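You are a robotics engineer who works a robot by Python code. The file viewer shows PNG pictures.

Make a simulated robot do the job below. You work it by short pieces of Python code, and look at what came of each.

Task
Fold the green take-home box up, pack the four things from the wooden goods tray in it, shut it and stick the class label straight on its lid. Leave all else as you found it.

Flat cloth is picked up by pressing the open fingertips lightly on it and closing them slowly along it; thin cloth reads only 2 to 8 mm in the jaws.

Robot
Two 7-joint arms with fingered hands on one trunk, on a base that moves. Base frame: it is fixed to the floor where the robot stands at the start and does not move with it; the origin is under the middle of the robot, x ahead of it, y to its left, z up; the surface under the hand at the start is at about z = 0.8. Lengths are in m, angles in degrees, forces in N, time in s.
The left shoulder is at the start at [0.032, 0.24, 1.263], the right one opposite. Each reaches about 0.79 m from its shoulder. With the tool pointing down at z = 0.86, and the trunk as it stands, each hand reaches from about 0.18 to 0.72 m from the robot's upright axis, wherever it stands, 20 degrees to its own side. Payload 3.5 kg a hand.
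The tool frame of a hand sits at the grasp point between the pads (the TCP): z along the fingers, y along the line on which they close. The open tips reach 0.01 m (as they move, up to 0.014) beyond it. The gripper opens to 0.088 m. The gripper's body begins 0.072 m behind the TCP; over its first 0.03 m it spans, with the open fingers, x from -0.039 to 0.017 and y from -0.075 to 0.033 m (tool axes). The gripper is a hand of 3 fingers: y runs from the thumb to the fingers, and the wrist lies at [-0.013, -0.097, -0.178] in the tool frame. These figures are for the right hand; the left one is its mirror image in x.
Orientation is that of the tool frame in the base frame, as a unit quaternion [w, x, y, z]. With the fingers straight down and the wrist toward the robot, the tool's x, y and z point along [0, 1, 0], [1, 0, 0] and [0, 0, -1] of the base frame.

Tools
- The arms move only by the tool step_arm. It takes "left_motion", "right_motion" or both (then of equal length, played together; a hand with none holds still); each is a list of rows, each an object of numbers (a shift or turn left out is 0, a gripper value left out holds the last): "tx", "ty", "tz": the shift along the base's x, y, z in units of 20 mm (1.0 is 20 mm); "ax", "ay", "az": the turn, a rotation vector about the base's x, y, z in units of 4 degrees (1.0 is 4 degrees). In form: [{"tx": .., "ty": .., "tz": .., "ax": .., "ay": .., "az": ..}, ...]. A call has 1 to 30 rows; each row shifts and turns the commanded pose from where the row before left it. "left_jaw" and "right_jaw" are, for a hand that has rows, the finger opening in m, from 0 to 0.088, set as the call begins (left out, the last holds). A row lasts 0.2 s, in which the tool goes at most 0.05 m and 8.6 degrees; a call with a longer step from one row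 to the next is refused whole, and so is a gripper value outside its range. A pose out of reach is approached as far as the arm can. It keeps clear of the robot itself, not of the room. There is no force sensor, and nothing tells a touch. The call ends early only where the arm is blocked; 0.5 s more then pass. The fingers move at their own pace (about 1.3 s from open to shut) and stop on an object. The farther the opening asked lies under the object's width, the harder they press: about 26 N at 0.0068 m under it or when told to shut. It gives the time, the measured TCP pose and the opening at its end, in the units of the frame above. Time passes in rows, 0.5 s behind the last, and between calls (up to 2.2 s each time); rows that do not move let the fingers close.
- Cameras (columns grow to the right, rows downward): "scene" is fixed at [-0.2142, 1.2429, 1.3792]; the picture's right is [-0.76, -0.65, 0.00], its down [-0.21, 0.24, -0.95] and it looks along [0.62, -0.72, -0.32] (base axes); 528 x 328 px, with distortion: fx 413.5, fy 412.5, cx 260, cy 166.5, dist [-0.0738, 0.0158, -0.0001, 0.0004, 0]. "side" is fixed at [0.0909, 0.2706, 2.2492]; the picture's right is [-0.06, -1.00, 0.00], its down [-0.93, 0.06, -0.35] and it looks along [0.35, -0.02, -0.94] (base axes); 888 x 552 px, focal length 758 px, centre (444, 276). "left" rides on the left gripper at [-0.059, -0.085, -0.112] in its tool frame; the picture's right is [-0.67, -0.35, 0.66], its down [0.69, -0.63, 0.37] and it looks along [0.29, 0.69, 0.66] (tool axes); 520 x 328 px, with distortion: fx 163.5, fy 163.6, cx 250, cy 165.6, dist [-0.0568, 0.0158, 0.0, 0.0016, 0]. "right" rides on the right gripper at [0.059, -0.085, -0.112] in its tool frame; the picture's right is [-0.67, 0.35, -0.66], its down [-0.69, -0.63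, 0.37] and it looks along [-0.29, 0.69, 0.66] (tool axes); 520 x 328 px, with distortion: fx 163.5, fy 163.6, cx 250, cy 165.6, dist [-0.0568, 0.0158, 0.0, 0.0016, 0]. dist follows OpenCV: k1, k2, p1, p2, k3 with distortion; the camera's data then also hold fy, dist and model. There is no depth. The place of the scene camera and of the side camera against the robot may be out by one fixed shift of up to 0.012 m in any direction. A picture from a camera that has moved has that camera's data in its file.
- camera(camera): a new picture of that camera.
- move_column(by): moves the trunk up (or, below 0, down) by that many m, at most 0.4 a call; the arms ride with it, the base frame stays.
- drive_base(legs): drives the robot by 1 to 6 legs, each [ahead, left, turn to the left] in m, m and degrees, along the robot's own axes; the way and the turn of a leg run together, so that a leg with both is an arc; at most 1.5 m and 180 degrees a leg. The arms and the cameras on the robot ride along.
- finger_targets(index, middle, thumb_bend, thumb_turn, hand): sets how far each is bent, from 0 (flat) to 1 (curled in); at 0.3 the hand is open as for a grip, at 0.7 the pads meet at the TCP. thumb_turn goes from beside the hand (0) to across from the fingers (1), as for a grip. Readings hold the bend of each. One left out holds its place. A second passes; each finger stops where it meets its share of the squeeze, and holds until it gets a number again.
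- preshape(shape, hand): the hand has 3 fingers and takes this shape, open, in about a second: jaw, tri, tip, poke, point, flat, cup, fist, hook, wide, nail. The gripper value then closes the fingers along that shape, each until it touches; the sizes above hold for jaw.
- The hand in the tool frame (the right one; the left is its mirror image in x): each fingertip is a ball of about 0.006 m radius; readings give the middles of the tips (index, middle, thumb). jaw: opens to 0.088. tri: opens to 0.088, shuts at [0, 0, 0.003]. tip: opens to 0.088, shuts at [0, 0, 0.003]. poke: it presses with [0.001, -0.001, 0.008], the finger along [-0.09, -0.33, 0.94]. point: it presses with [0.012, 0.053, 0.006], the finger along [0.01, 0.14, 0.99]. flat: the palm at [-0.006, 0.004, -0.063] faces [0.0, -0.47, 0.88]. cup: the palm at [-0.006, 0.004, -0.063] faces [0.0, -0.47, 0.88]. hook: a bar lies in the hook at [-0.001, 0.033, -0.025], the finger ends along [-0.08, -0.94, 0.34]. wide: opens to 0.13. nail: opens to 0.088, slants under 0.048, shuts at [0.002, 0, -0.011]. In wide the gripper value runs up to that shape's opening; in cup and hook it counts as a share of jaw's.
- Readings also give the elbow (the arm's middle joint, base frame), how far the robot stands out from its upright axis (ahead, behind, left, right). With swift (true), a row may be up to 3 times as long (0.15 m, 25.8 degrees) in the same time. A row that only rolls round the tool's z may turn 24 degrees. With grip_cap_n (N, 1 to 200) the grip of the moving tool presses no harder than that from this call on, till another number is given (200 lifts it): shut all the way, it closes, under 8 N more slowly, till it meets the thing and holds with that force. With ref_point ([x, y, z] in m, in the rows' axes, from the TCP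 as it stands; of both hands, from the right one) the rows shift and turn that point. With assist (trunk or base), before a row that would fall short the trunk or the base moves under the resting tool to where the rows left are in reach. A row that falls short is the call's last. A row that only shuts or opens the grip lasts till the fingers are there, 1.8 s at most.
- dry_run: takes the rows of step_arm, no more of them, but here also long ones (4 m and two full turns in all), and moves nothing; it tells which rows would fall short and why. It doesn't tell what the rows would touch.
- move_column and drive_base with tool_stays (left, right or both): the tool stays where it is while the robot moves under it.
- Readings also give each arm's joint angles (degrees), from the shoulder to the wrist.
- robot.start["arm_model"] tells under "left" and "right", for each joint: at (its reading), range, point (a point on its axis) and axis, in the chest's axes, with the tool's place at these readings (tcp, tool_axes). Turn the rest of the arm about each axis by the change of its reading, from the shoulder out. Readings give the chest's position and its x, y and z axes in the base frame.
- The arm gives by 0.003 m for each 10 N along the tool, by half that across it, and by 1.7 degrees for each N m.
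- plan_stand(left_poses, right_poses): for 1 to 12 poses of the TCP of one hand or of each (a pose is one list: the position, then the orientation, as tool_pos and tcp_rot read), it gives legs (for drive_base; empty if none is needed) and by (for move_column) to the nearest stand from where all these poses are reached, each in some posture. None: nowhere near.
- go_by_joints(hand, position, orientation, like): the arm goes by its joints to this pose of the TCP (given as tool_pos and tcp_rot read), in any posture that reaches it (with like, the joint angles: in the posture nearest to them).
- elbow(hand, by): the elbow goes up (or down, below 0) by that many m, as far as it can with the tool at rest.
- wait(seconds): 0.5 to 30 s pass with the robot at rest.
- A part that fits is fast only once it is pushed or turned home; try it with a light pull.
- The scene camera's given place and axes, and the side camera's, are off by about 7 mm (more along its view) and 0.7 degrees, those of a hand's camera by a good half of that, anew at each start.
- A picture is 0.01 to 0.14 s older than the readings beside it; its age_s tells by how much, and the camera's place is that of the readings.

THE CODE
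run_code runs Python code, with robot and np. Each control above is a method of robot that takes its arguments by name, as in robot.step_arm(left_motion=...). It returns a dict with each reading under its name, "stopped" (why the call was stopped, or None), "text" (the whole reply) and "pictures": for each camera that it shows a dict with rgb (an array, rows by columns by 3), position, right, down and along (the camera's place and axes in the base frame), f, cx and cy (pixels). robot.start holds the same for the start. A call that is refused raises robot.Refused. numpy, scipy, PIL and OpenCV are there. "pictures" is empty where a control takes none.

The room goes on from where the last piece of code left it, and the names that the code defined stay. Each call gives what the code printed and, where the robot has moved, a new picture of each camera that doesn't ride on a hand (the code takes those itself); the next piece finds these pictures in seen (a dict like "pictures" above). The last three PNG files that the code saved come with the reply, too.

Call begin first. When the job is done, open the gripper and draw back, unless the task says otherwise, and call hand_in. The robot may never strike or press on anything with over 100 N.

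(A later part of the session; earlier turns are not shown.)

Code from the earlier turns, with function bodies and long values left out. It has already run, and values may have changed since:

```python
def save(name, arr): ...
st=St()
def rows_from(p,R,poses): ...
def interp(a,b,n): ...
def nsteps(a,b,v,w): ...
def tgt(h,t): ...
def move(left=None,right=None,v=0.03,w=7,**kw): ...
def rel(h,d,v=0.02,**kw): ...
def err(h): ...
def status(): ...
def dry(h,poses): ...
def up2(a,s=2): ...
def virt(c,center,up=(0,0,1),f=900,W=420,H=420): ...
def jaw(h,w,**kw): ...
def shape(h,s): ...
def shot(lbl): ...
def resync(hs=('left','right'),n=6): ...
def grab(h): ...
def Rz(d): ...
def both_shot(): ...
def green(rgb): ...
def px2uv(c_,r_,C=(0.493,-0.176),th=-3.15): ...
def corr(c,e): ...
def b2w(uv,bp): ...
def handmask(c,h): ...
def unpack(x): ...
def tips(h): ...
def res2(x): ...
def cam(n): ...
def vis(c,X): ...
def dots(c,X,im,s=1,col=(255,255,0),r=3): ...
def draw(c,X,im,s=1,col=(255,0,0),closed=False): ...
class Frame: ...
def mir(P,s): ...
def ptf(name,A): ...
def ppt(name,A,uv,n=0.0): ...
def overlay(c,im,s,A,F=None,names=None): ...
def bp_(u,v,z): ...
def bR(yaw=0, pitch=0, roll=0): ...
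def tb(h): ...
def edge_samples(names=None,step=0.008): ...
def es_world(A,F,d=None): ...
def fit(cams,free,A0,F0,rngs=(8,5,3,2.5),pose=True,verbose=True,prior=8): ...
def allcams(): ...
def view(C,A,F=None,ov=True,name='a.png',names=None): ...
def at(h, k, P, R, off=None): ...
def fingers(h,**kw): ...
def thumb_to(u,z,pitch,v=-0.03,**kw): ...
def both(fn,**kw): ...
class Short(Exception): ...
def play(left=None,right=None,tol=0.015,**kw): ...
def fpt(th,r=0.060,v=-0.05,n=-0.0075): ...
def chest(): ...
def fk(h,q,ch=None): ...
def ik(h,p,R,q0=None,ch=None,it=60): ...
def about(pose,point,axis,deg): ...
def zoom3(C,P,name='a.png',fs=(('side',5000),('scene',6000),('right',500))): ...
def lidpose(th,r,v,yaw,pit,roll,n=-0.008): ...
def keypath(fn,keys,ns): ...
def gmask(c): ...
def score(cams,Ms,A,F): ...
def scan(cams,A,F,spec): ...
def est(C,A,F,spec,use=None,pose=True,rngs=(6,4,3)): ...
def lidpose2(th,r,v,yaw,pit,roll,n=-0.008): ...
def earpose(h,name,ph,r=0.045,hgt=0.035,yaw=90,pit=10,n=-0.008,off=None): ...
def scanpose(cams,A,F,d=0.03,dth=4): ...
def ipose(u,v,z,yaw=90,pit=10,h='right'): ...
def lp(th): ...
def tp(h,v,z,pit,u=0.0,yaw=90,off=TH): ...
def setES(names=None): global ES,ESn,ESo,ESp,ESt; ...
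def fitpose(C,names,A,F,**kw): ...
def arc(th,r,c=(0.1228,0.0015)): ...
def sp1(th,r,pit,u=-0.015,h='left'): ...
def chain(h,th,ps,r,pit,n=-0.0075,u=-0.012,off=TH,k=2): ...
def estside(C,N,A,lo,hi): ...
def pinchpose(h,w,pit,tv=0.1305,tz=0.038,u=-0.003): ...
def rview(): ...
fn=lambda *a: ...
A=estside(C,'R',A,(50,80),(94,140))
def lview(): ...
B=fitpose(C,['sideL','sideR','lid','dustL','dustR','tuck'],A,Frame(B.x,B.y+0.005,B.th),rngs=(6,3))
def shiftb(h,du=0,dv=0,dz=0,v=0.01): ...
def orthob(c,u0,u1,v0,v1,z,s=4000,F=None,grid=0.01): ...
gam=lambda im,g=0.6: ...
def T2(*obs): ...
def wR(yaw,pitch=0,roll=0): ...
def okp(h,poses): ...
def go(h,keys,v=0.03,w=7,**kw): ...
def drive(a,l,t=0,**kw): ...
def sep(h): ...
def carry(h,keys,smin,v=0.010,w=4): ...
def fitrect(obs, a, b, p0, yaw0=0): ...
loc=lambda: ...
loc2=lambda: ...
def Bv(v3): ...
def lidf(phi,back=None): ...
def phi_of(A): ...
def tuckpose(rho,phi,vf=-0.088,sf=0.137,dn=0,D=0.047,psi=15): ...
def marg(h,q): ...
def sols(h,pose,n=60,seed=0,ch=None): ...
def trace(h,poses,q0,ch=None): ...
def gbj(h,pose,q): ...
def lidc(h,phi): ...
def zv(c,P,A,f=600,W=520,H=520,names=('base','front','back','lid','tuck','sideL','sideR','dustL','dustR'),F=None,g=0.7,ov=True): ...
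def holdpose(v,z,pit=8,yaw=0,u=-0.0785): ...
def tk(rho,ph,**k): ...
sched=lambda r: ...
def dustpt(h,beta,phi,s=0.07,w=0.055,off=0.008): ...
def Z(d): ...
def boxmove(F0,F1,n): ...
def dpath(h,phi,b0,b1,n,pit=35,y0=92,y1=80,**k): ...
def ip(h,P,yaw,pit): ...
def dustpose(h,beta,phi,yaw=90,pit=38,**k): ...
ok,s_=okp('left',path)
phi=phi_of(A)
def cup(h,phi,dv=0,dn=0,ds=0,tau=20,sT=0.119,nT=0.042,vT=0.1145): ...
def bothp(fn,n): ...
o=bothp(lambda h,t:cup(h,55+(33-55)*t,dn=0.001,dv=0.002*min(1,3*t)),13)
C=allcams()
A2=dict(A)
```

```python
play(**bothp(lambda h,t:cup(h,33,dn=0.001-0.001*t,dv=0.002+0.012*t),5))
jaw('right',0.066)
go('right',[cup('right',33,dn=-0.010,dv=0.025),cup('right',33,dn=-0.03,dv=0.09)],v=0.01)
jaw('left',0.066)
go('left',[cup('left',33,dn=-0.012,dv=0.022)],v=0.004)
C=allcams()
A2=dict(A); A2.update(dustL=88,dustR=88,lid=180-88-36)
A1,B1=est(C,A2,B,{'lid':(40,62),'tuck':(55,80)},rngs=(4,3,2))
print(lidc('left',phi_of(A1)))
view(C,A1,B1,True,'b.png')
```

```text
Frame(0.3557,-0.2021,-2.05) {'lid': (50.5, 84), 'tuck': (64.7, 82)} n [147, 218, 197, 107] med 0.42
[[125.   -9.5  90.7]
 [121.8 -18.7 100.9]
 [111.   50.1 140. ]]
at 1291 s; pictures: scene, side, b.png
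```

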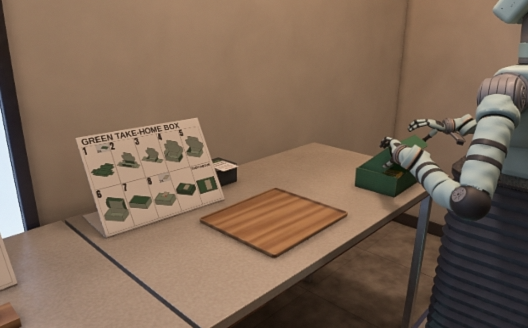

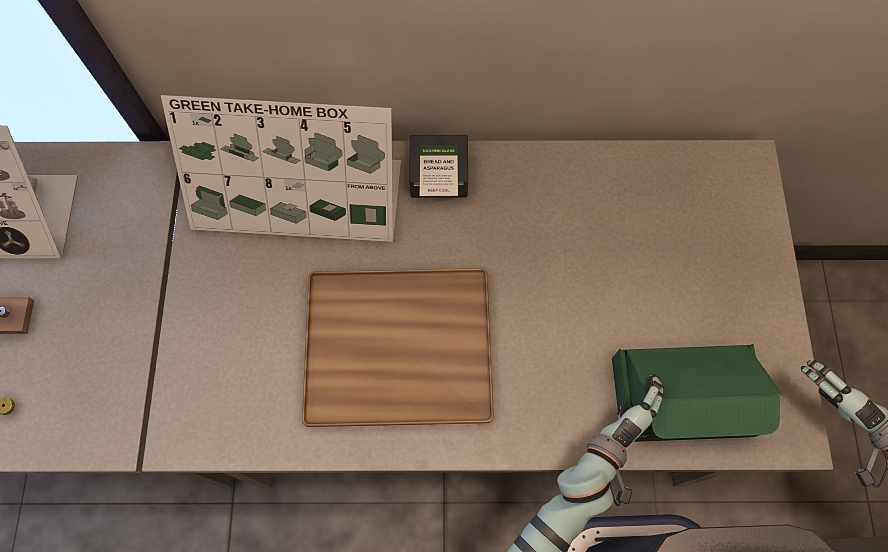

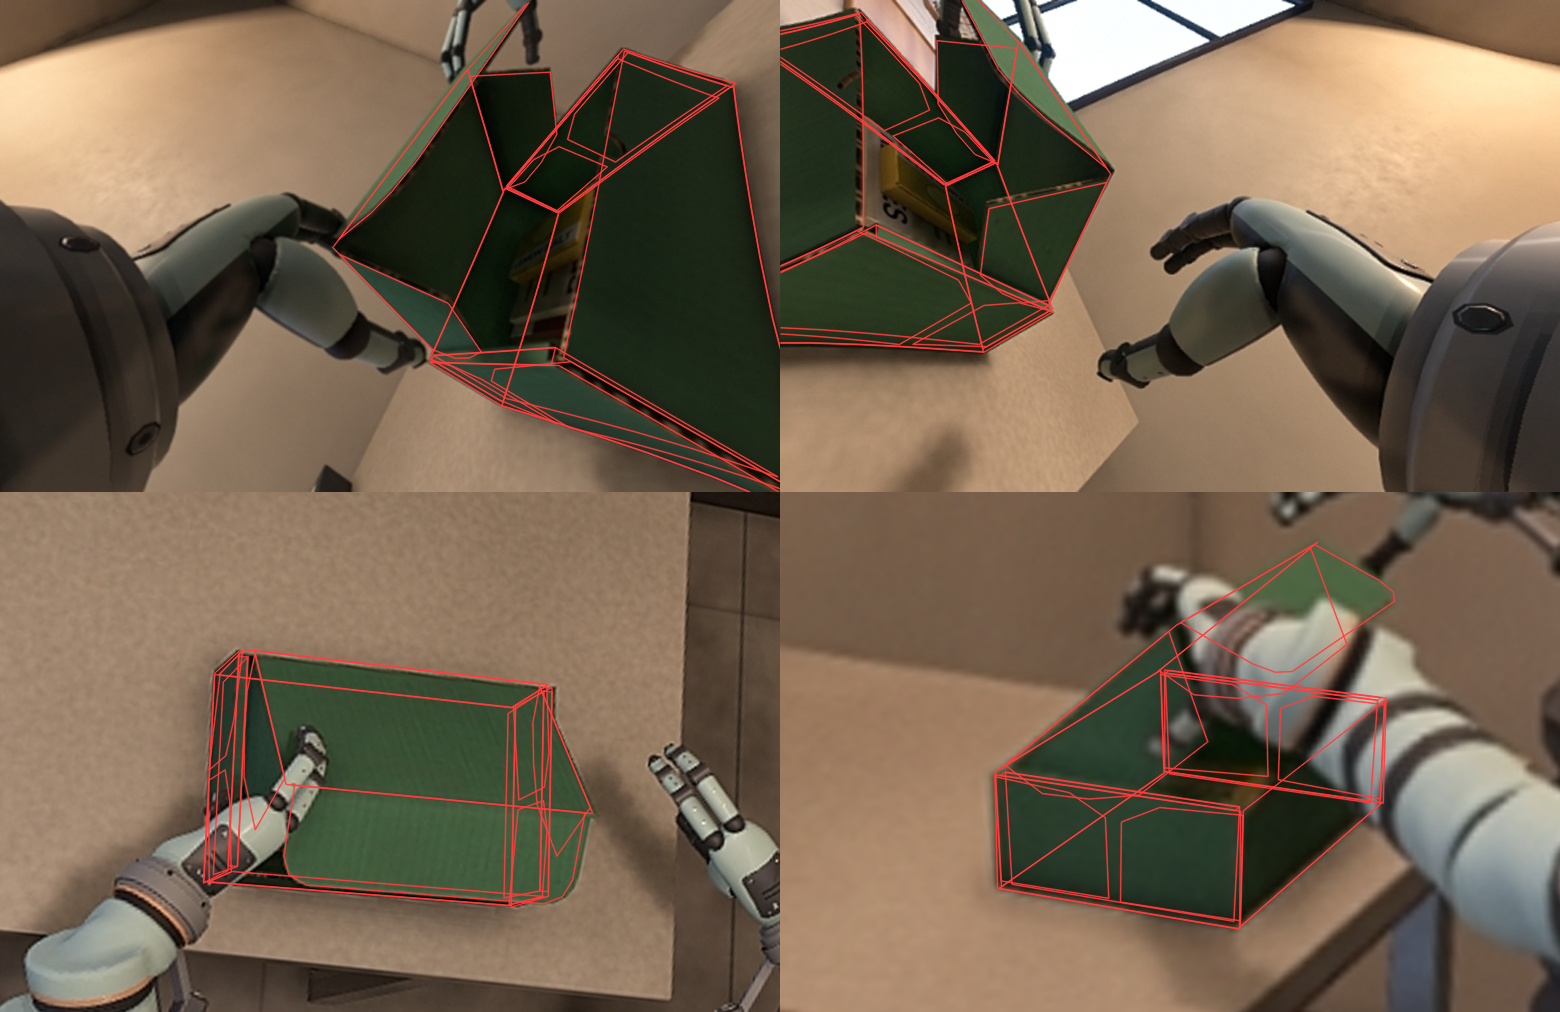

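```python
B.x,B.y,B.th=0.3565,-0.2027,-1.9
A.update(dustL=88,dustR=88,lid=50.5,tuck=65); phi=phi_of(A); print(phi)
def lidpress(phi,s=0.075,v=-0.005,off=0.0075,h='right',yaw=75,pit=10):
    H,d,n=lidf(phi); return ip(h,H+s*d-off*n+[0,v,0],yaw,pit)
k0=(bp_(-0.02,-0.25,0.19),bR(60,15)); k1=lidpress(phi,v=-0.15,off=0.045); k2=lidpress(phi,off=0.03); k3=lidpress(phi,off=0.009)
path=interp(st.cmd['right'],k0,6)+interp(k0,k1,4)+interp(k1,k2,4)+[k3]+[lidpress(p) for p in (30,20,10,0)]
print(dry('right',path))
def tuckpt(phi,beta,w=0.052,v=0.02,off=0.007):
    H,d,n=lidf(phi); b=np.radians(beta)
    return H+0.1547*d+w*(np.cos(b)*d+np.sin(b)*n)+off*(np.sin(b)*d-np.cos(b)*n)+[0,v,0]
for yaw,pit in ((35,15),(45,15),(35,25)):
    a0=ip('left',(-0.06,0.20,0.17),50,15); a1=ip('left',tuckpt(38,65,off=0.03,v=0.06),yaw,pit)
    path=interp(st.cmd['left'],a0,6)+interp(a0,a1,5)+[ip('left',tuckpt(p,b),yaw,pit) for p,b in ((38,65),(33,85),(28,101),(26,104))]
    print(dry('left',path)[:330])
```

```text
41.5
every row is in reach
right fingertips at the last pose, as now bent (base frame): [[0.365, -0.221, 0.878], [0.379, -0.225, 0.878], [0.348, -0.296, 0.864]]
left hand would fall short: row 8, 9, 10, 11 (row 8: joint 4 at its end (1 is at the shoulder); short by 0.018 m and 2.0 degrees; another posture of the arm reaches the last pose; with assist the robot looks for a place from which the rows are in reach)
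left fingertips at the last pose, as now bent (base frame): [[0.278, -0.168,
left hand would fall short: row 8, 9, 10, 11 (row 8: joint 4 at its end (1 is at the shoulder); short by 0.006 m and 0.0 degrees; another posture of the arm reaches the last pose; with assist the robot looks for a place from which the rows are in reach)
left fingertips at the last pose, as now bent (base frame): [[0.28, -0.167, 
left hand would fall short: row 8, 9, 10, 11 (row 8: joint 4 at its end (1 is at the shoulder); short by 0.017 m and 2.0 degrees; another posture of the arm reaches the last pose; with assist the robot looks for a place from which the rows are in reach)
left fingertips at the last pose, as now bent (base frame): [[0.279, -0.168,
at 1291 s; pictures: scene, side
```

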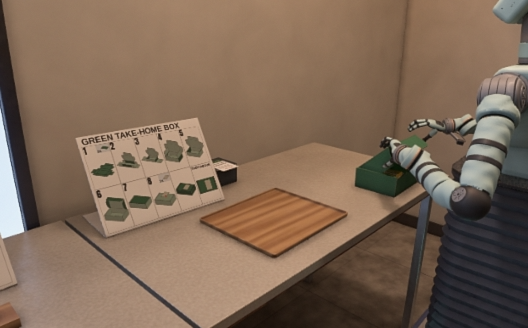

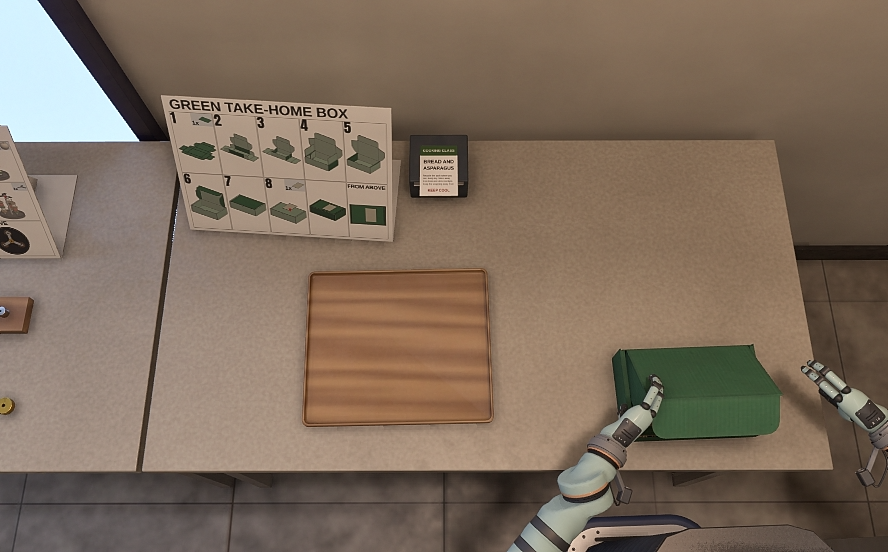

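```python
def lidpress(phi,s=0.075,v=-0.005,off=0.0075,h='right',yaw=85,pit=10):
    H,d,n=lidf(phi); return ip(h,H+s*d-off*n+[0,v,0],yaw,pit)
go('right',[k0],v=0.025)
shape('right','point')
go('right',[lidpress(phi,v=-0.15,off=0.045),lidpress(phi,off=0.03)],v=0.025)
go('right',[lidpress(phi,off=0.007)],v=0.006)
print(lidc('right',phi),err('right'))
go('left',[cup('left',33,dn=-0.025,dv=0.04),cup('left',33,dn=-0.03,dv=0.10)],v=0.01)
go('left',[(bp_(-0.04,0.25,0.14),bR(-50,15))],v=0.02)
shape('left','point')
cr=st.cmd['right']
drive(-0.05,0.0,0,tool_stays='right')
print(cr[0],st.cmd['right'][0])
C=allcams()
A1,B1=est(C,A,B,{'lid':(40,62),'tuck':(55,80)},rngs=(4,3,2))
print(lidc('right',phi_of(A1)))
view(C,A1,B1,True,'b.png')
```

```text
[[ 75.7  -7.1  -5.8]
 [ 90.6 -45.4 -73.1]
 [ 91.8 -15.7 -35.9]] (array([-0.3, -0.7,  1. ]), array([-0.1,  0.2, -0.2]))
resync left [1.  0.1 0.2]
resync right [ 0.2  0.7 -0.5]
base [-0.1088, -0.2011, -2.0] None
[ 0.3916 -0.2609  0.9209] [ 0.3933 -0.2604  0.9205]
Frame(0.3553,-0.2020,-1.13) {'lid': (49.3, 81), 'tuck': (64.4, 63)} n [177, 207, 222, 58] med 0.44
[[ 74.2  -6.7  -4.1]
 [ 89.9 -44.7 -71.3]
 [ 90.4 -15.  -34.1]]
at 1313 s; pictures: scene, side, b.png
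```

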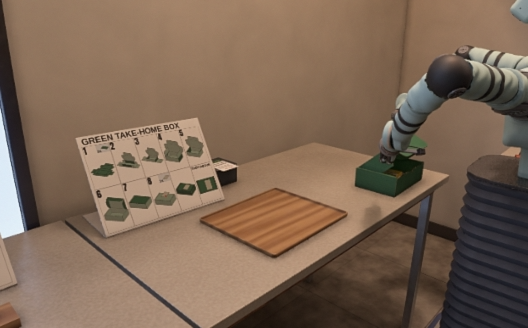

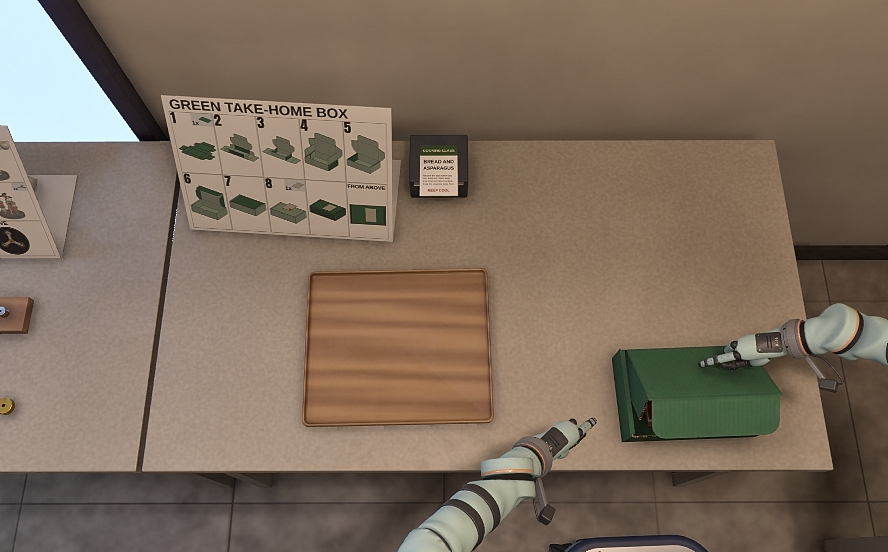

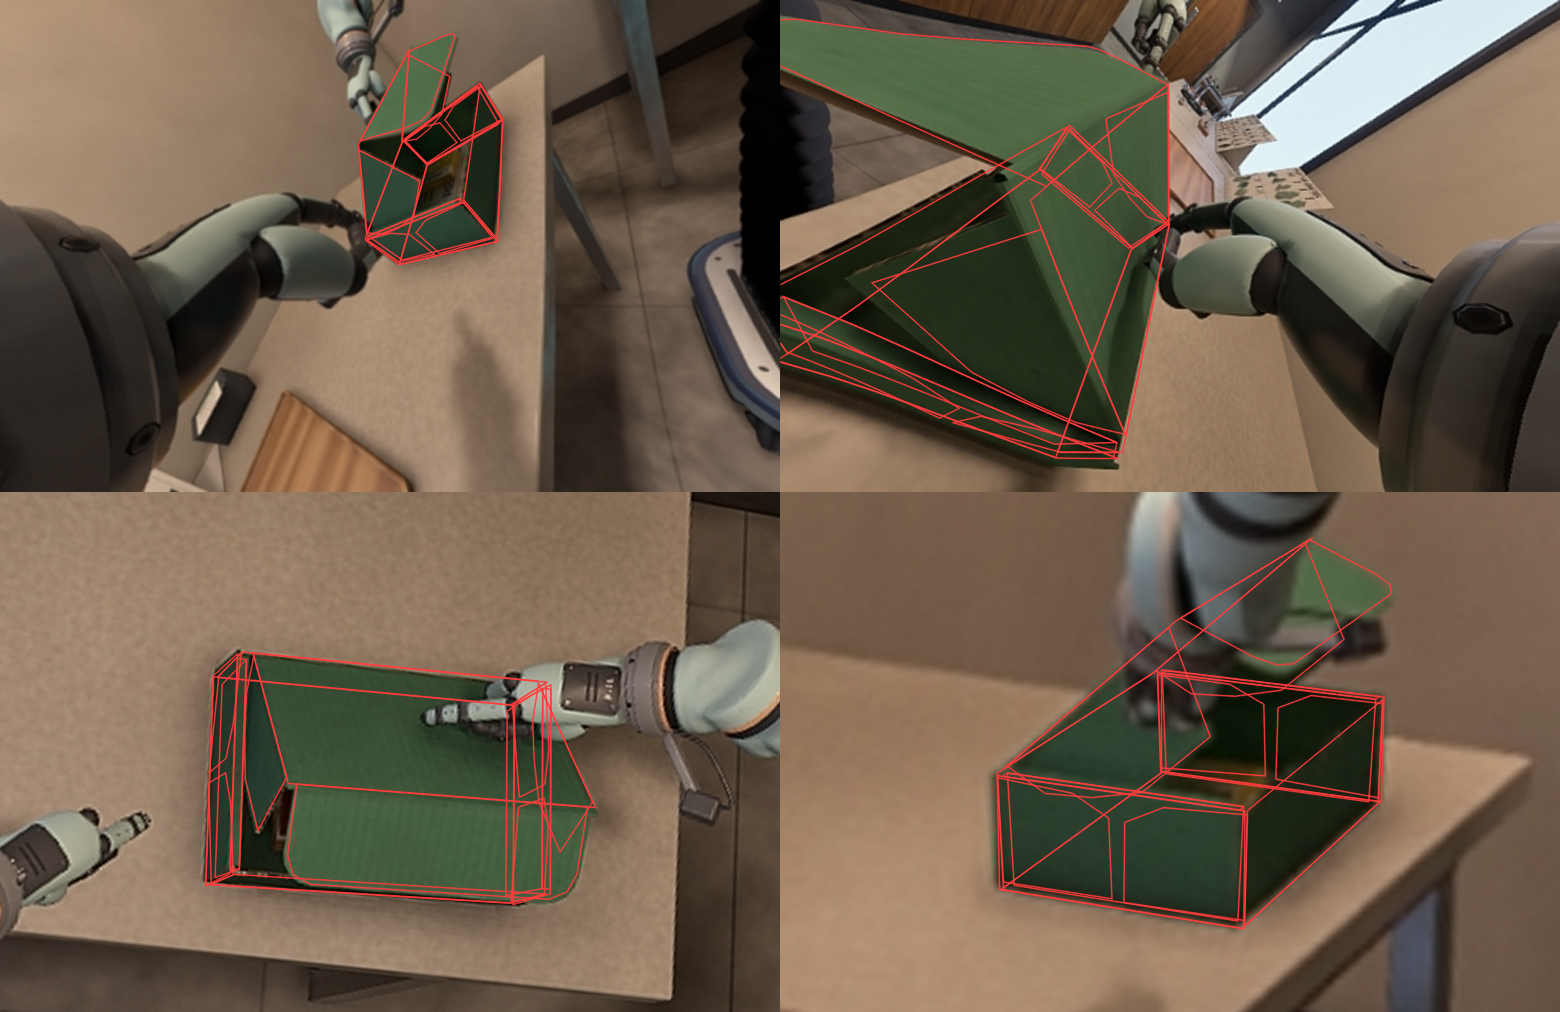

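```python
B.x,B.y,B.th=0.356,-0.2025,-1.8
yaw,pit=40,15
a1=ip('left',tuckpt(42,65,off=0.03,v=0.10),yaw,pit); a2=ip('left',tuckpt(42,65,off=0.02,v=0.015),yaw,pit)
keys=[(42,62),(35,84),(29,101)]
def kk(t,keys): 
    ks=np.array(keys,float); x=np.linspace(0,1,len(ks)); return np.interp(t,x,ks[:,0]),np.interp(t,x,ks[:,1])
ts=np.linspace(0,1,15)[1:]
PL=[ip('left',tuckpt(*kk(t,keys),v=0.015),yaw,pit) for t in ts]
PRr=[lidpress(kk(t,keys)[0],off=0.007) for t in ts]
ok,s_=okp('left',interp(st.cmd['left'],a1,5)+interp(a1,a2,3)+PL); print(s_[:300]); assert ok
assert okp('right',PRr)[0]
go('left',[a1,a2,ip('left',tuckpt(42,62,v=0.015),yaw,pit)],v=0.015)
play(left=PL,right=PRr)
print(tb('left')[0],tuckpt(29,101)*1000,lidc('right',29)[0],err('left'),err('right'))
C=allcams()
A2=dict(A); A2.update(lid=180-88-29,tuck=101)
view(C,A2,B,True,'b.png')
```

```text
left hand would fall short: row 4, 5 (row 4: joint 4 at its end (1 is at the shoulder); short by 0.009 m and 1.0 degrees; another posture of the arm reaches the last pose; with assist the robot looks for a place from which the rows are in reach)
left fingertips at the last pose, as now bent (base fr
Traceback (most recent call last):
  File "code191", line 10, in <module>
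    ok,s_=okp('left',interp(st.cmd['left'],a1,5)+interp(a1,a2,3)+PL); print(s_[:300]); assert ok
                                                                                              ^^
AssertionError
at 1313 s; pictures: scene, side
```

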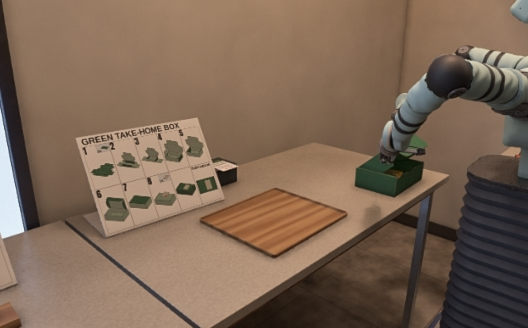

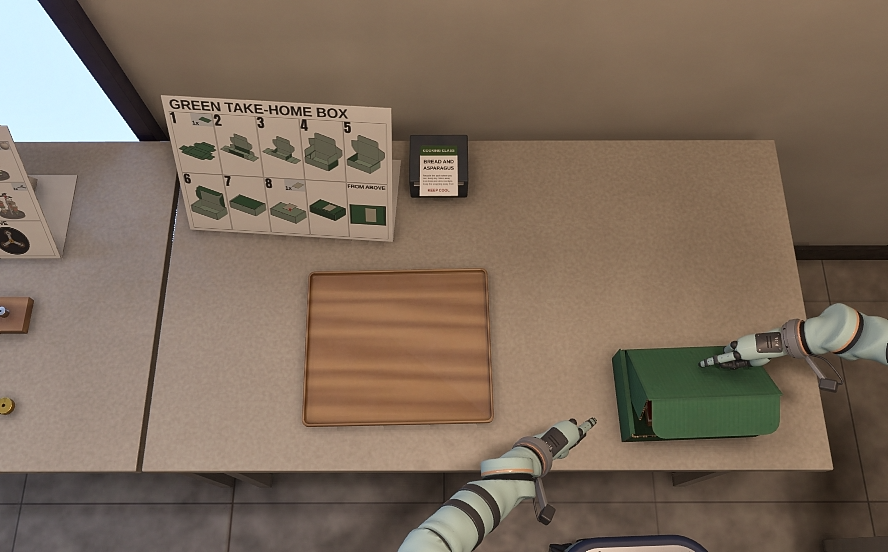

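```python
play(right=[lidpress(p,off=0.007) for p in np.linspace(41,35,5)])
a1=ip('left',tuckpt(35,65,off=0.025,v=0.11),55,15); a2=ip('left',tuckpt(35,65,off=0.018,v=0.015),yaw,pit); a3=ip('left',tuckpt(35,62,v=0.015),yaw,pit)
keys=[(35,62),(32,84),(29,101)]
PL=[ip('left',tuckpt(*kk(t,keys),v=0.015),yaw,pit) for t in ts]
PRr=[lidpress(kk(t,keys)[0],off=0.007) for t in ts]
ok,s_=okp('left',interp(st.cmd['left'],a1,5)+interp(a1,a2,4)+PL); print(s_[:300]); assert ok
go('left',[a1,a2,a3],v=0.015)
C=allcams()
A1,B1=est(C,dict(A,lid=57),B,{'lid':(50,64),'tuck':(55,80)},rngs=(4,3,2))
play(left=PL,right=PRr)
print(tb('left')[0],tuckpt(29,101)*1000,lidc('right',29)[0],err('left'),err('right'))
C=allcams()
A2=dict(A); A2.update(lid=180-88-29,tuck=101)
view(C,A2,B,True,'b.png')
```

```text
every row is in reach
left fingertips at the last pose, as now bent (base frame): [[0.28, -0.185, 0.903], [0.242, -0.125, 0.934], [0.255, -0.167, 0.917]]
Frame(0.3533,-0.2020,-1.79) {'lid': (54.0, 112), 'tuck': (67.3, 71)} n [174, 264, 102, 70] med 0.32
[-76.6  16.6 104.1] [-76.4648  20.     102.6635] [74.7 -9.1 -4. ] (array([-0.4,  0.5,  1.8]), array([ 0.1, -0.1, -0.2])) (array([-0.1, -0.7,  2. ]), array([ 0. ,  0.1, -0.6]))
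at 1321 s; pictures: scene, side, b.png
```

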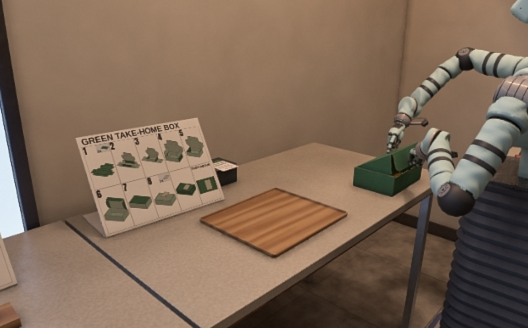

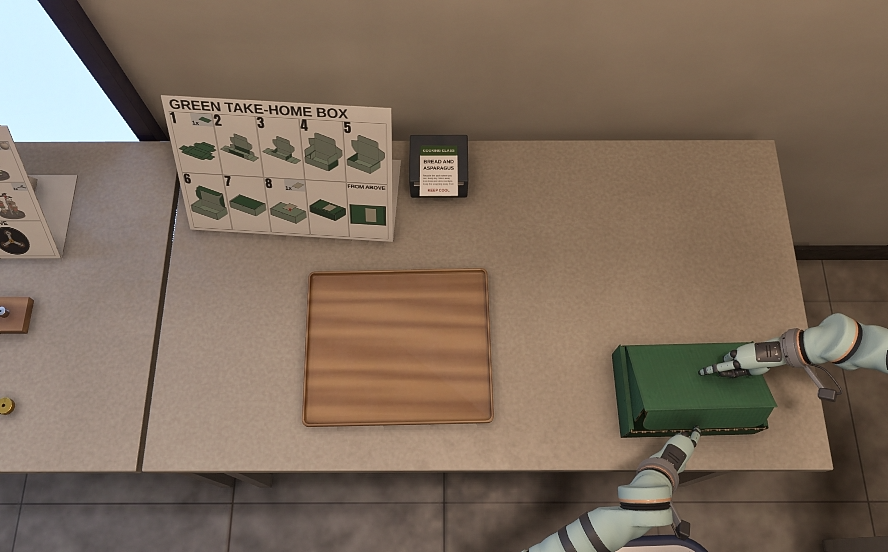

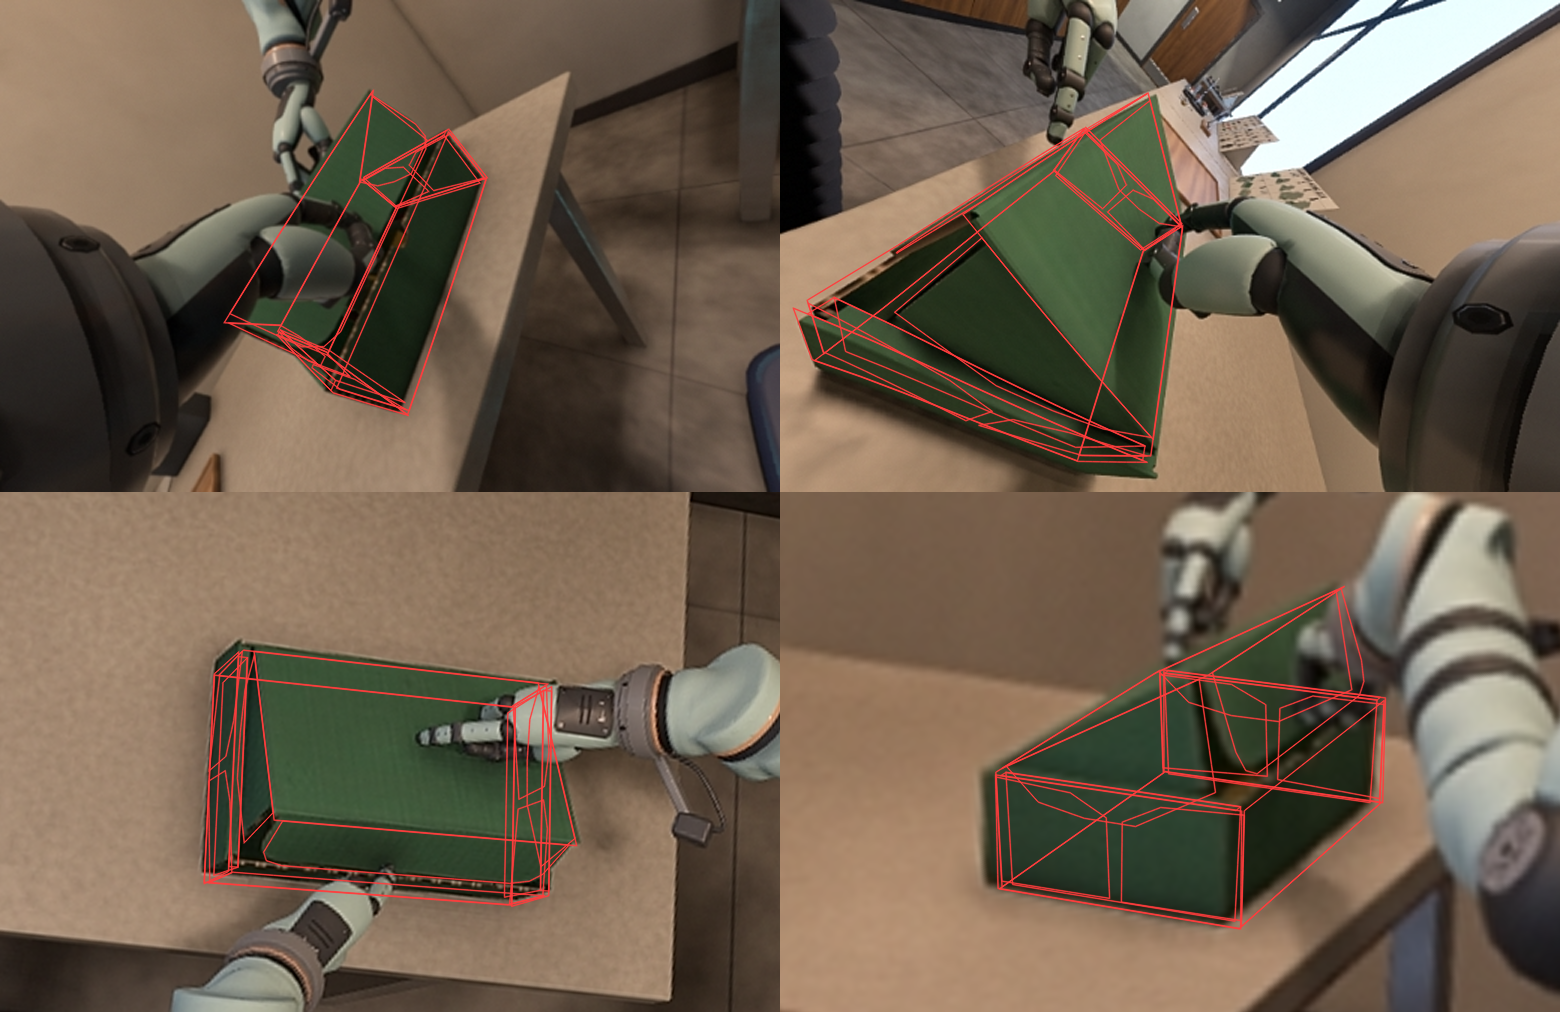

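```python
import inspect
C=allcams()
print(A,B.x,B.y,B.th)
status()
view(C,dict(A,lid=63,tuck=99),Frame(0.361,-0.2025,-2.5),True,'b.png')
```

```text
{'front': 89, 'back': 88, 'lid': 50.5, 'dustR': 88, 'dustL': 88, 'beR': 86, 'feR': 86, 'feL': np.float64(86.25359907944811), 'beL': 86, 'sideL': 90, 'brL': 90, 'inL': 90, 'sideR': 90, 'brR': 90, 'inR': 90, 'tuck': 65} 0.356 -0.2025 -1.8
left [ 0.2499 -0.1426  0.891 ] err [-0.4  0.5  1.8] [ 0.1 -0.1 -0.2] open 0.0806 q [13.2, 37.2, -40.6, 133.9, 36.2, -72.1, 43.1] elb [0.0133, 0.1987, 0.9644]
right [ 0.3805 -0.261   0.9104] err [-0.1 -0.7  2. ] [ 0.   0.1 -0.6] open 0.0002 q [98.9, 41.8, -122.4, 86.9, 4.4, 26.2, 68.7] elb [0.2234, -0.5341, 1.2679]
at 1321 s; pictures: b.png
```

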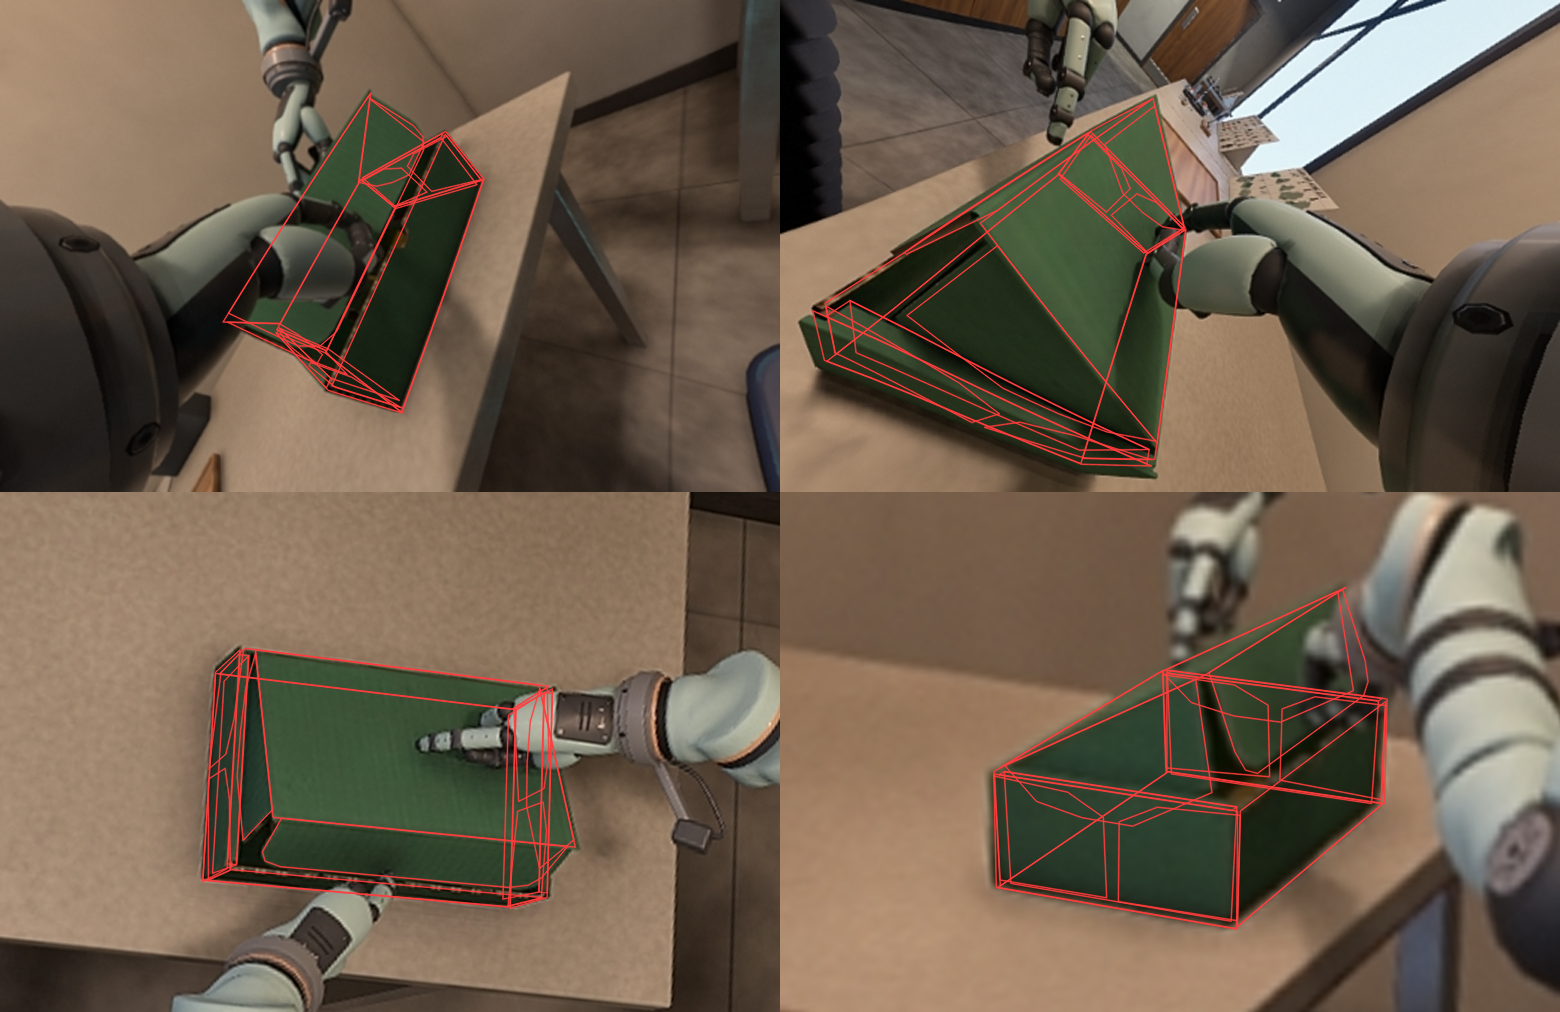

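```python
A1,F1=est(C,dict(A,lid=63,tuck=99),Frame(0.361,-0.2025,-2.5),{'lid':(55,70),'tuck':(88,110)},rngs=(8,5,3))
print(A1['lid'],A1['tuck'],F1.x,F1.y,F1.th)
ims=[zv(C['left'],F1.w([-0.075,-0.03,0.08]),A1,f=520,F=F1,ov=False,W=780,g=0.55),zv(C['left'],F1.w([-0.075,-0.03,0.08]),A1,f=520,F=F1,W=780,g=0.55)]
ims2=[zv(C['right'],F1.w([-0.04,-0.1,0.08]),A1,f=520,F=F1,ov=False,W=780,g=0.55),zv(C['scene'],F1.w([-0.075,0.03,0.08]),A1,f=4500,F=F1,ov=False,W=780,g=0.55)]
save('b.png',np.vstack([np.hstack(ims),np.hstack(ims2)]))
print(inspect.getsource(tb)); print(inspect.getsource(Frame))
```

```text
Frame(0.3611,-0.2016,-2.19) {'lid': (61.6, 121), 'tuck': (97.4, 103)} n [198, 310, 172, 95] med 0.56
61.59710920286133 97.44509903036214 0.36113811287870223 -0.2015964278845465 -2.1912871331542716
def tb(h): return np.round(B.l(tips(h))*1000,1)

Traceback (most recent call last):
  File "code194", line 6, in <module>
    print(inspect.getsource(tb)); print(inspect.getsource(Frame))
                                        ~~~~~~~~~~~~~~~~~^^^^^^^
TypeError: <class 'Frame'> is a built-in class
at 1321 s; pictures: b.png
```

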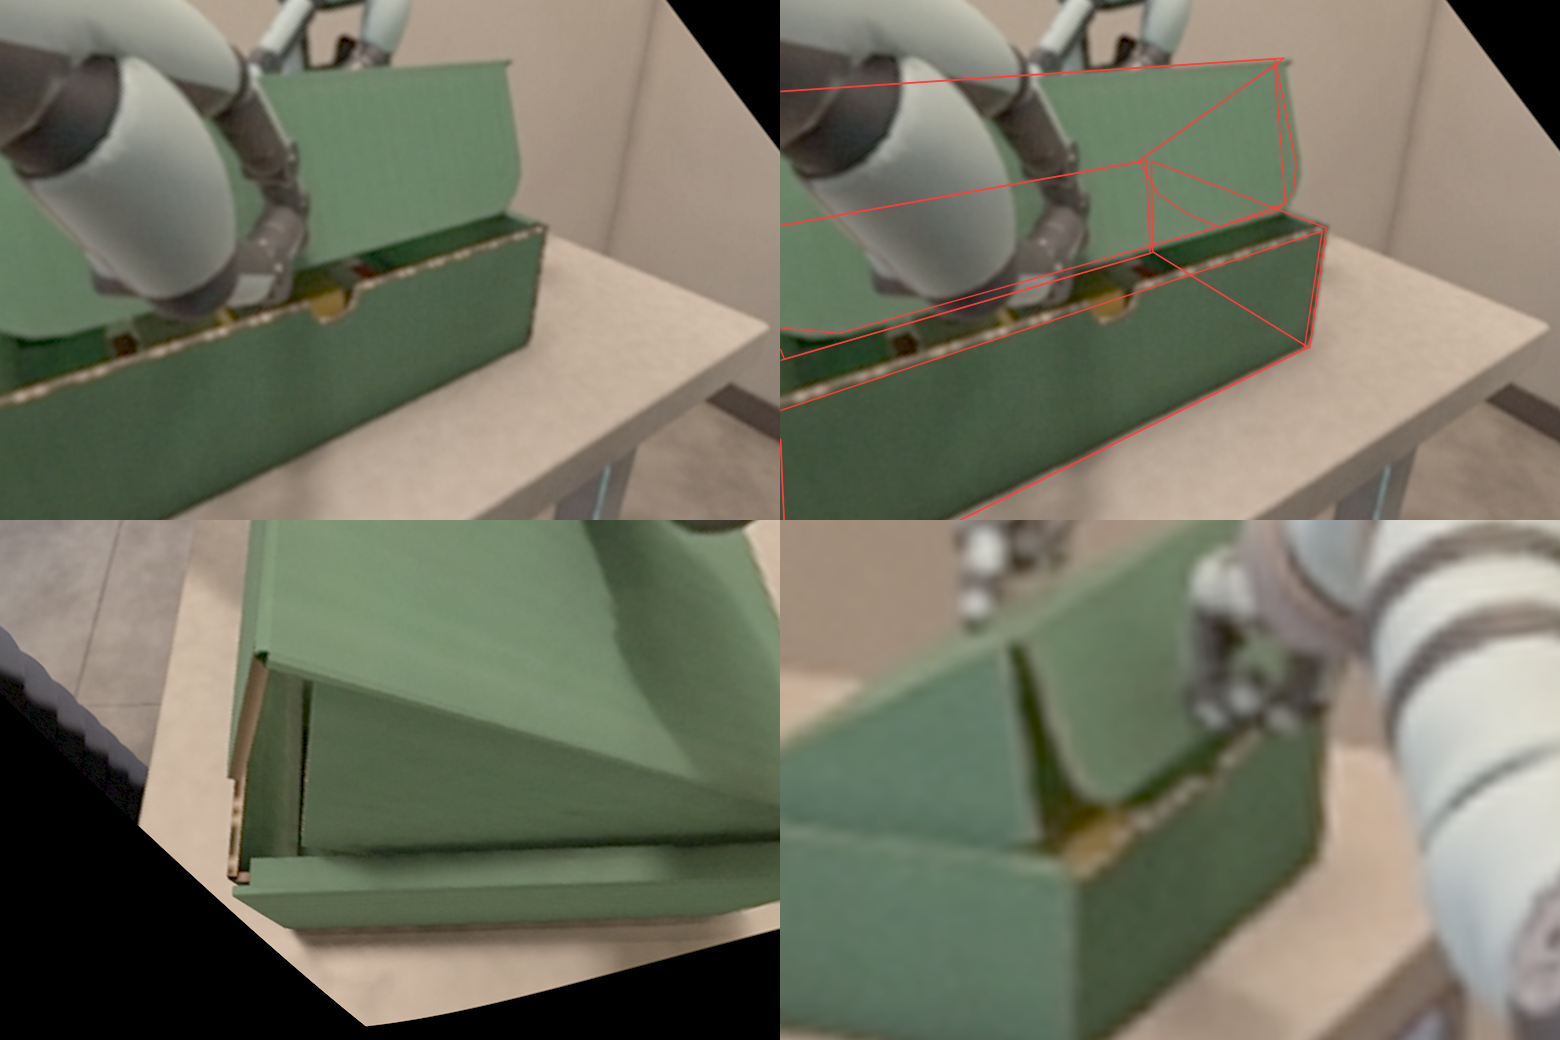

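```python
B.x,B.y,B.th=F1.x,F1.y,F1.th
print(B.w([0,0,0]),tb('left'),tb('right'))
print(tuckpt(26,104,v=0.017)*1000)
R_=lidpress(26,s=0.080,v=-0.0055,off=0.007); L_=ip('left',tuckpt(26,104,w=0.05,v=0.016),40,15)
print(R_[0]-st.cmd['right'][0],L_[0]-st.cmd['left'][0])
play(left=interp(st.cmd['left'],L_,6),right=interp(st.cmd['right'],R_,6))
status(); print(tb('left'),tb('right'))
C=allcams()
A1,F1=est(C,dict(A,lid=66,tuck=102),B,{'lid':(58,72),'tuck':(90,112)},rngs=(8,5,3))
def look(A1,F1):
    ims=[zv(C['left'],F1.w([-0.075,-0.03,0.08]),A1,f=520,F=F1,ov=False,W=780,g=0.55),zv(C['left'],F1.w([-0.075,-0.03,0.08]),A1,f=520,F=F1,W=780,g=0.55)]
    ims2=[zv(C['right'],F1.w([-0.04,-0.1,0.08]),A1,f=520,F=F1,ov=False,W=780,g=0.55),zv(C['scene'],F1.w([-0.075,0.03,0.08]),A1,f=4500,F=F1,ov=False,W=780,g=0.55)]
    save('b.png',np.vstack([np.hstack(ims),np.hstack(ims2)]))
look(A1,F1)
```

```text
[ 0.3611 -0.2016  0.8   ] [[ -81.8   15.   104.1]
 [-122.8   72.1  136.3]
 [-107.6   30.9  118.6]] [[ 15.5  -5.  119.1]
 [ 28.6 -74.1 157.4]
 [  8.1 -36.9 136.1]]
[-75.1368  17.      93.3629]
[-0.0019  0.0005 -0.0011] [ 0.0073  0.0026 -0.0073]
left [ 0.2566 -0.1406  0.8821] err [-1.  -0.1  0.2] [-0.  -0.1  0.2] open 0.0 q [13.5, 37.7, -40.6, 131.8, 36.1, -69.5, 41.8] elb [0.0139, 0.2029, 0.9657]
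right [ 0.3786 -0.2613  0.9088] err [-0.  -1.5  1.5] [ 0.   0.1 -0.2] open 0.0002 q [98.7, 41.9, -122.3, 87.3, 4.5, 25.7, 68.7] elb [0.2234, -0.5373, 1.2611]
[[ -75.1   15.4   96.5]
 [-116.2   74.4  127.4]
 [-101.    33.2  109.8]] [[ 13.7  -5.3 117.5]
 [ 26.7 -74.5 155.8]
 [  6.2 -37.2 134.5]]
Frame(0.3622,-0.2046,-2.66) {'lid': (63.2, 119), 'tuck': (99.4, 85)} n [185, 293, 198, 179] med 0.74
at 1323 s; pictures: scene, side, b.png
```

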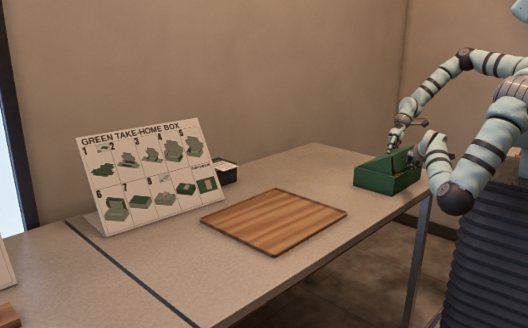

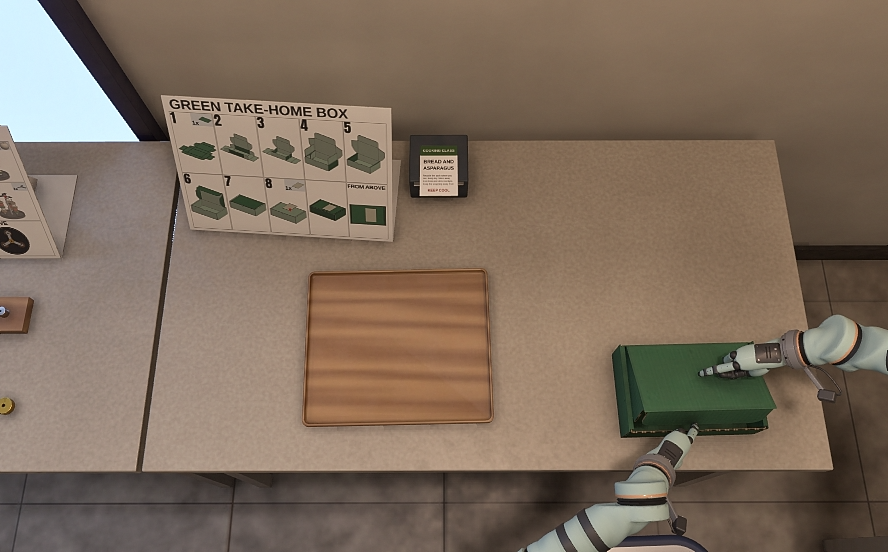

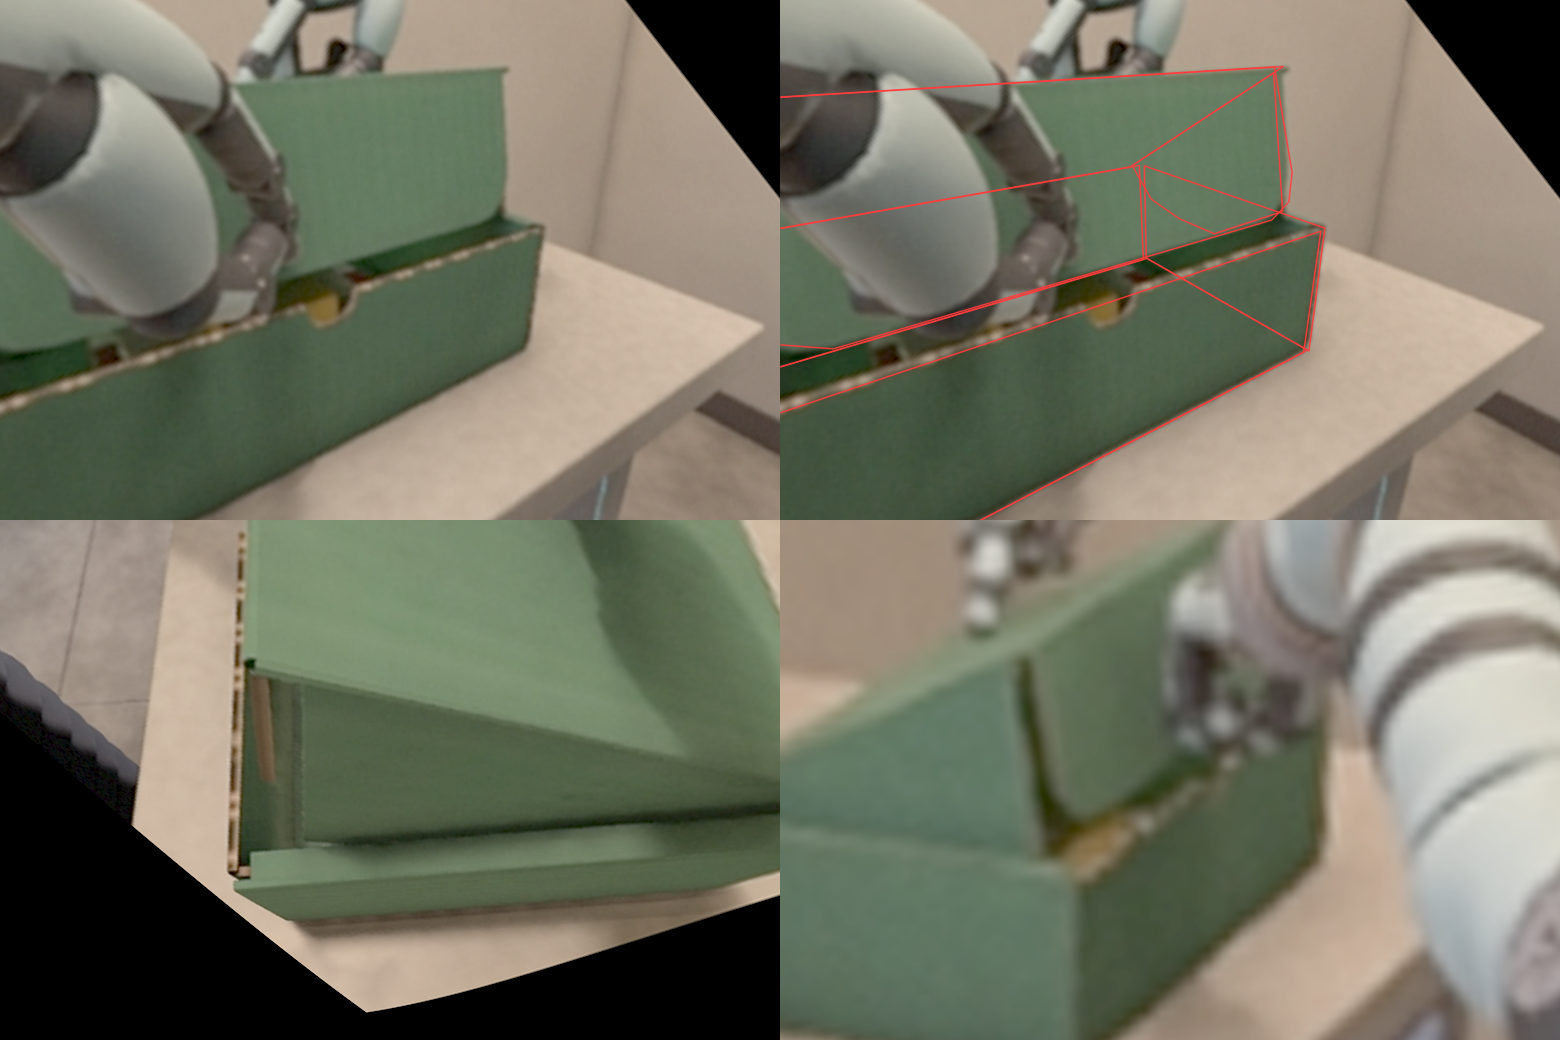

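```python
path=[lidpress(p,s=0.080,v=-0.0055,off=0.007) for p in np.linspace(26,19,8)[1:]]
play(right=path)
status(); print(tb('left'),tb('right'))
C=allcams()
A1,F1=est(C,dict(A,lid=70,tuck=102),F1,{'lid':(62,78),'tuck':(92,112)},rngs=(8,5,3))
look(A1,F1)
```

```text
left [ 0.2566 -0.1405  0.8817] err [-1.  -0.  -0.2] [ 0.1 -0.2  0.1] open 0.0804 q [13.5, 37.6, -40.7, 131.8, 36.2, -69.7, 41.8] elb [0.0139, 0.2029, 0.9657]
right [ 0.3744 -0.2609  0.9014] err [ 0.3 -1.2  2.8] [ 0.4  0.1 -0.3] open 0.0002 q [97.3, 42.1, -121.5, 87.8, 4.7, 24.5, 68.0] elb [0.2226, -0.5386, 1.2553]
[[ -76.3   17.2   93.7]
 [-116.3   74.4  127. ]
 [-101.1   33.2  109.3]] [[  9.4  -4.8 111.5]
 [ 22.5 -74.5 148.3]
 [  2.  -37.1 127.2]]
Frame(0.3600,-0.2048,-2.74) {'lid': (68.0, 118), 'tuck': (95.4, 48)} n [155, 220, 130, 186] med 0.49
at 1325 s; pictures: scene, side, b.png
```

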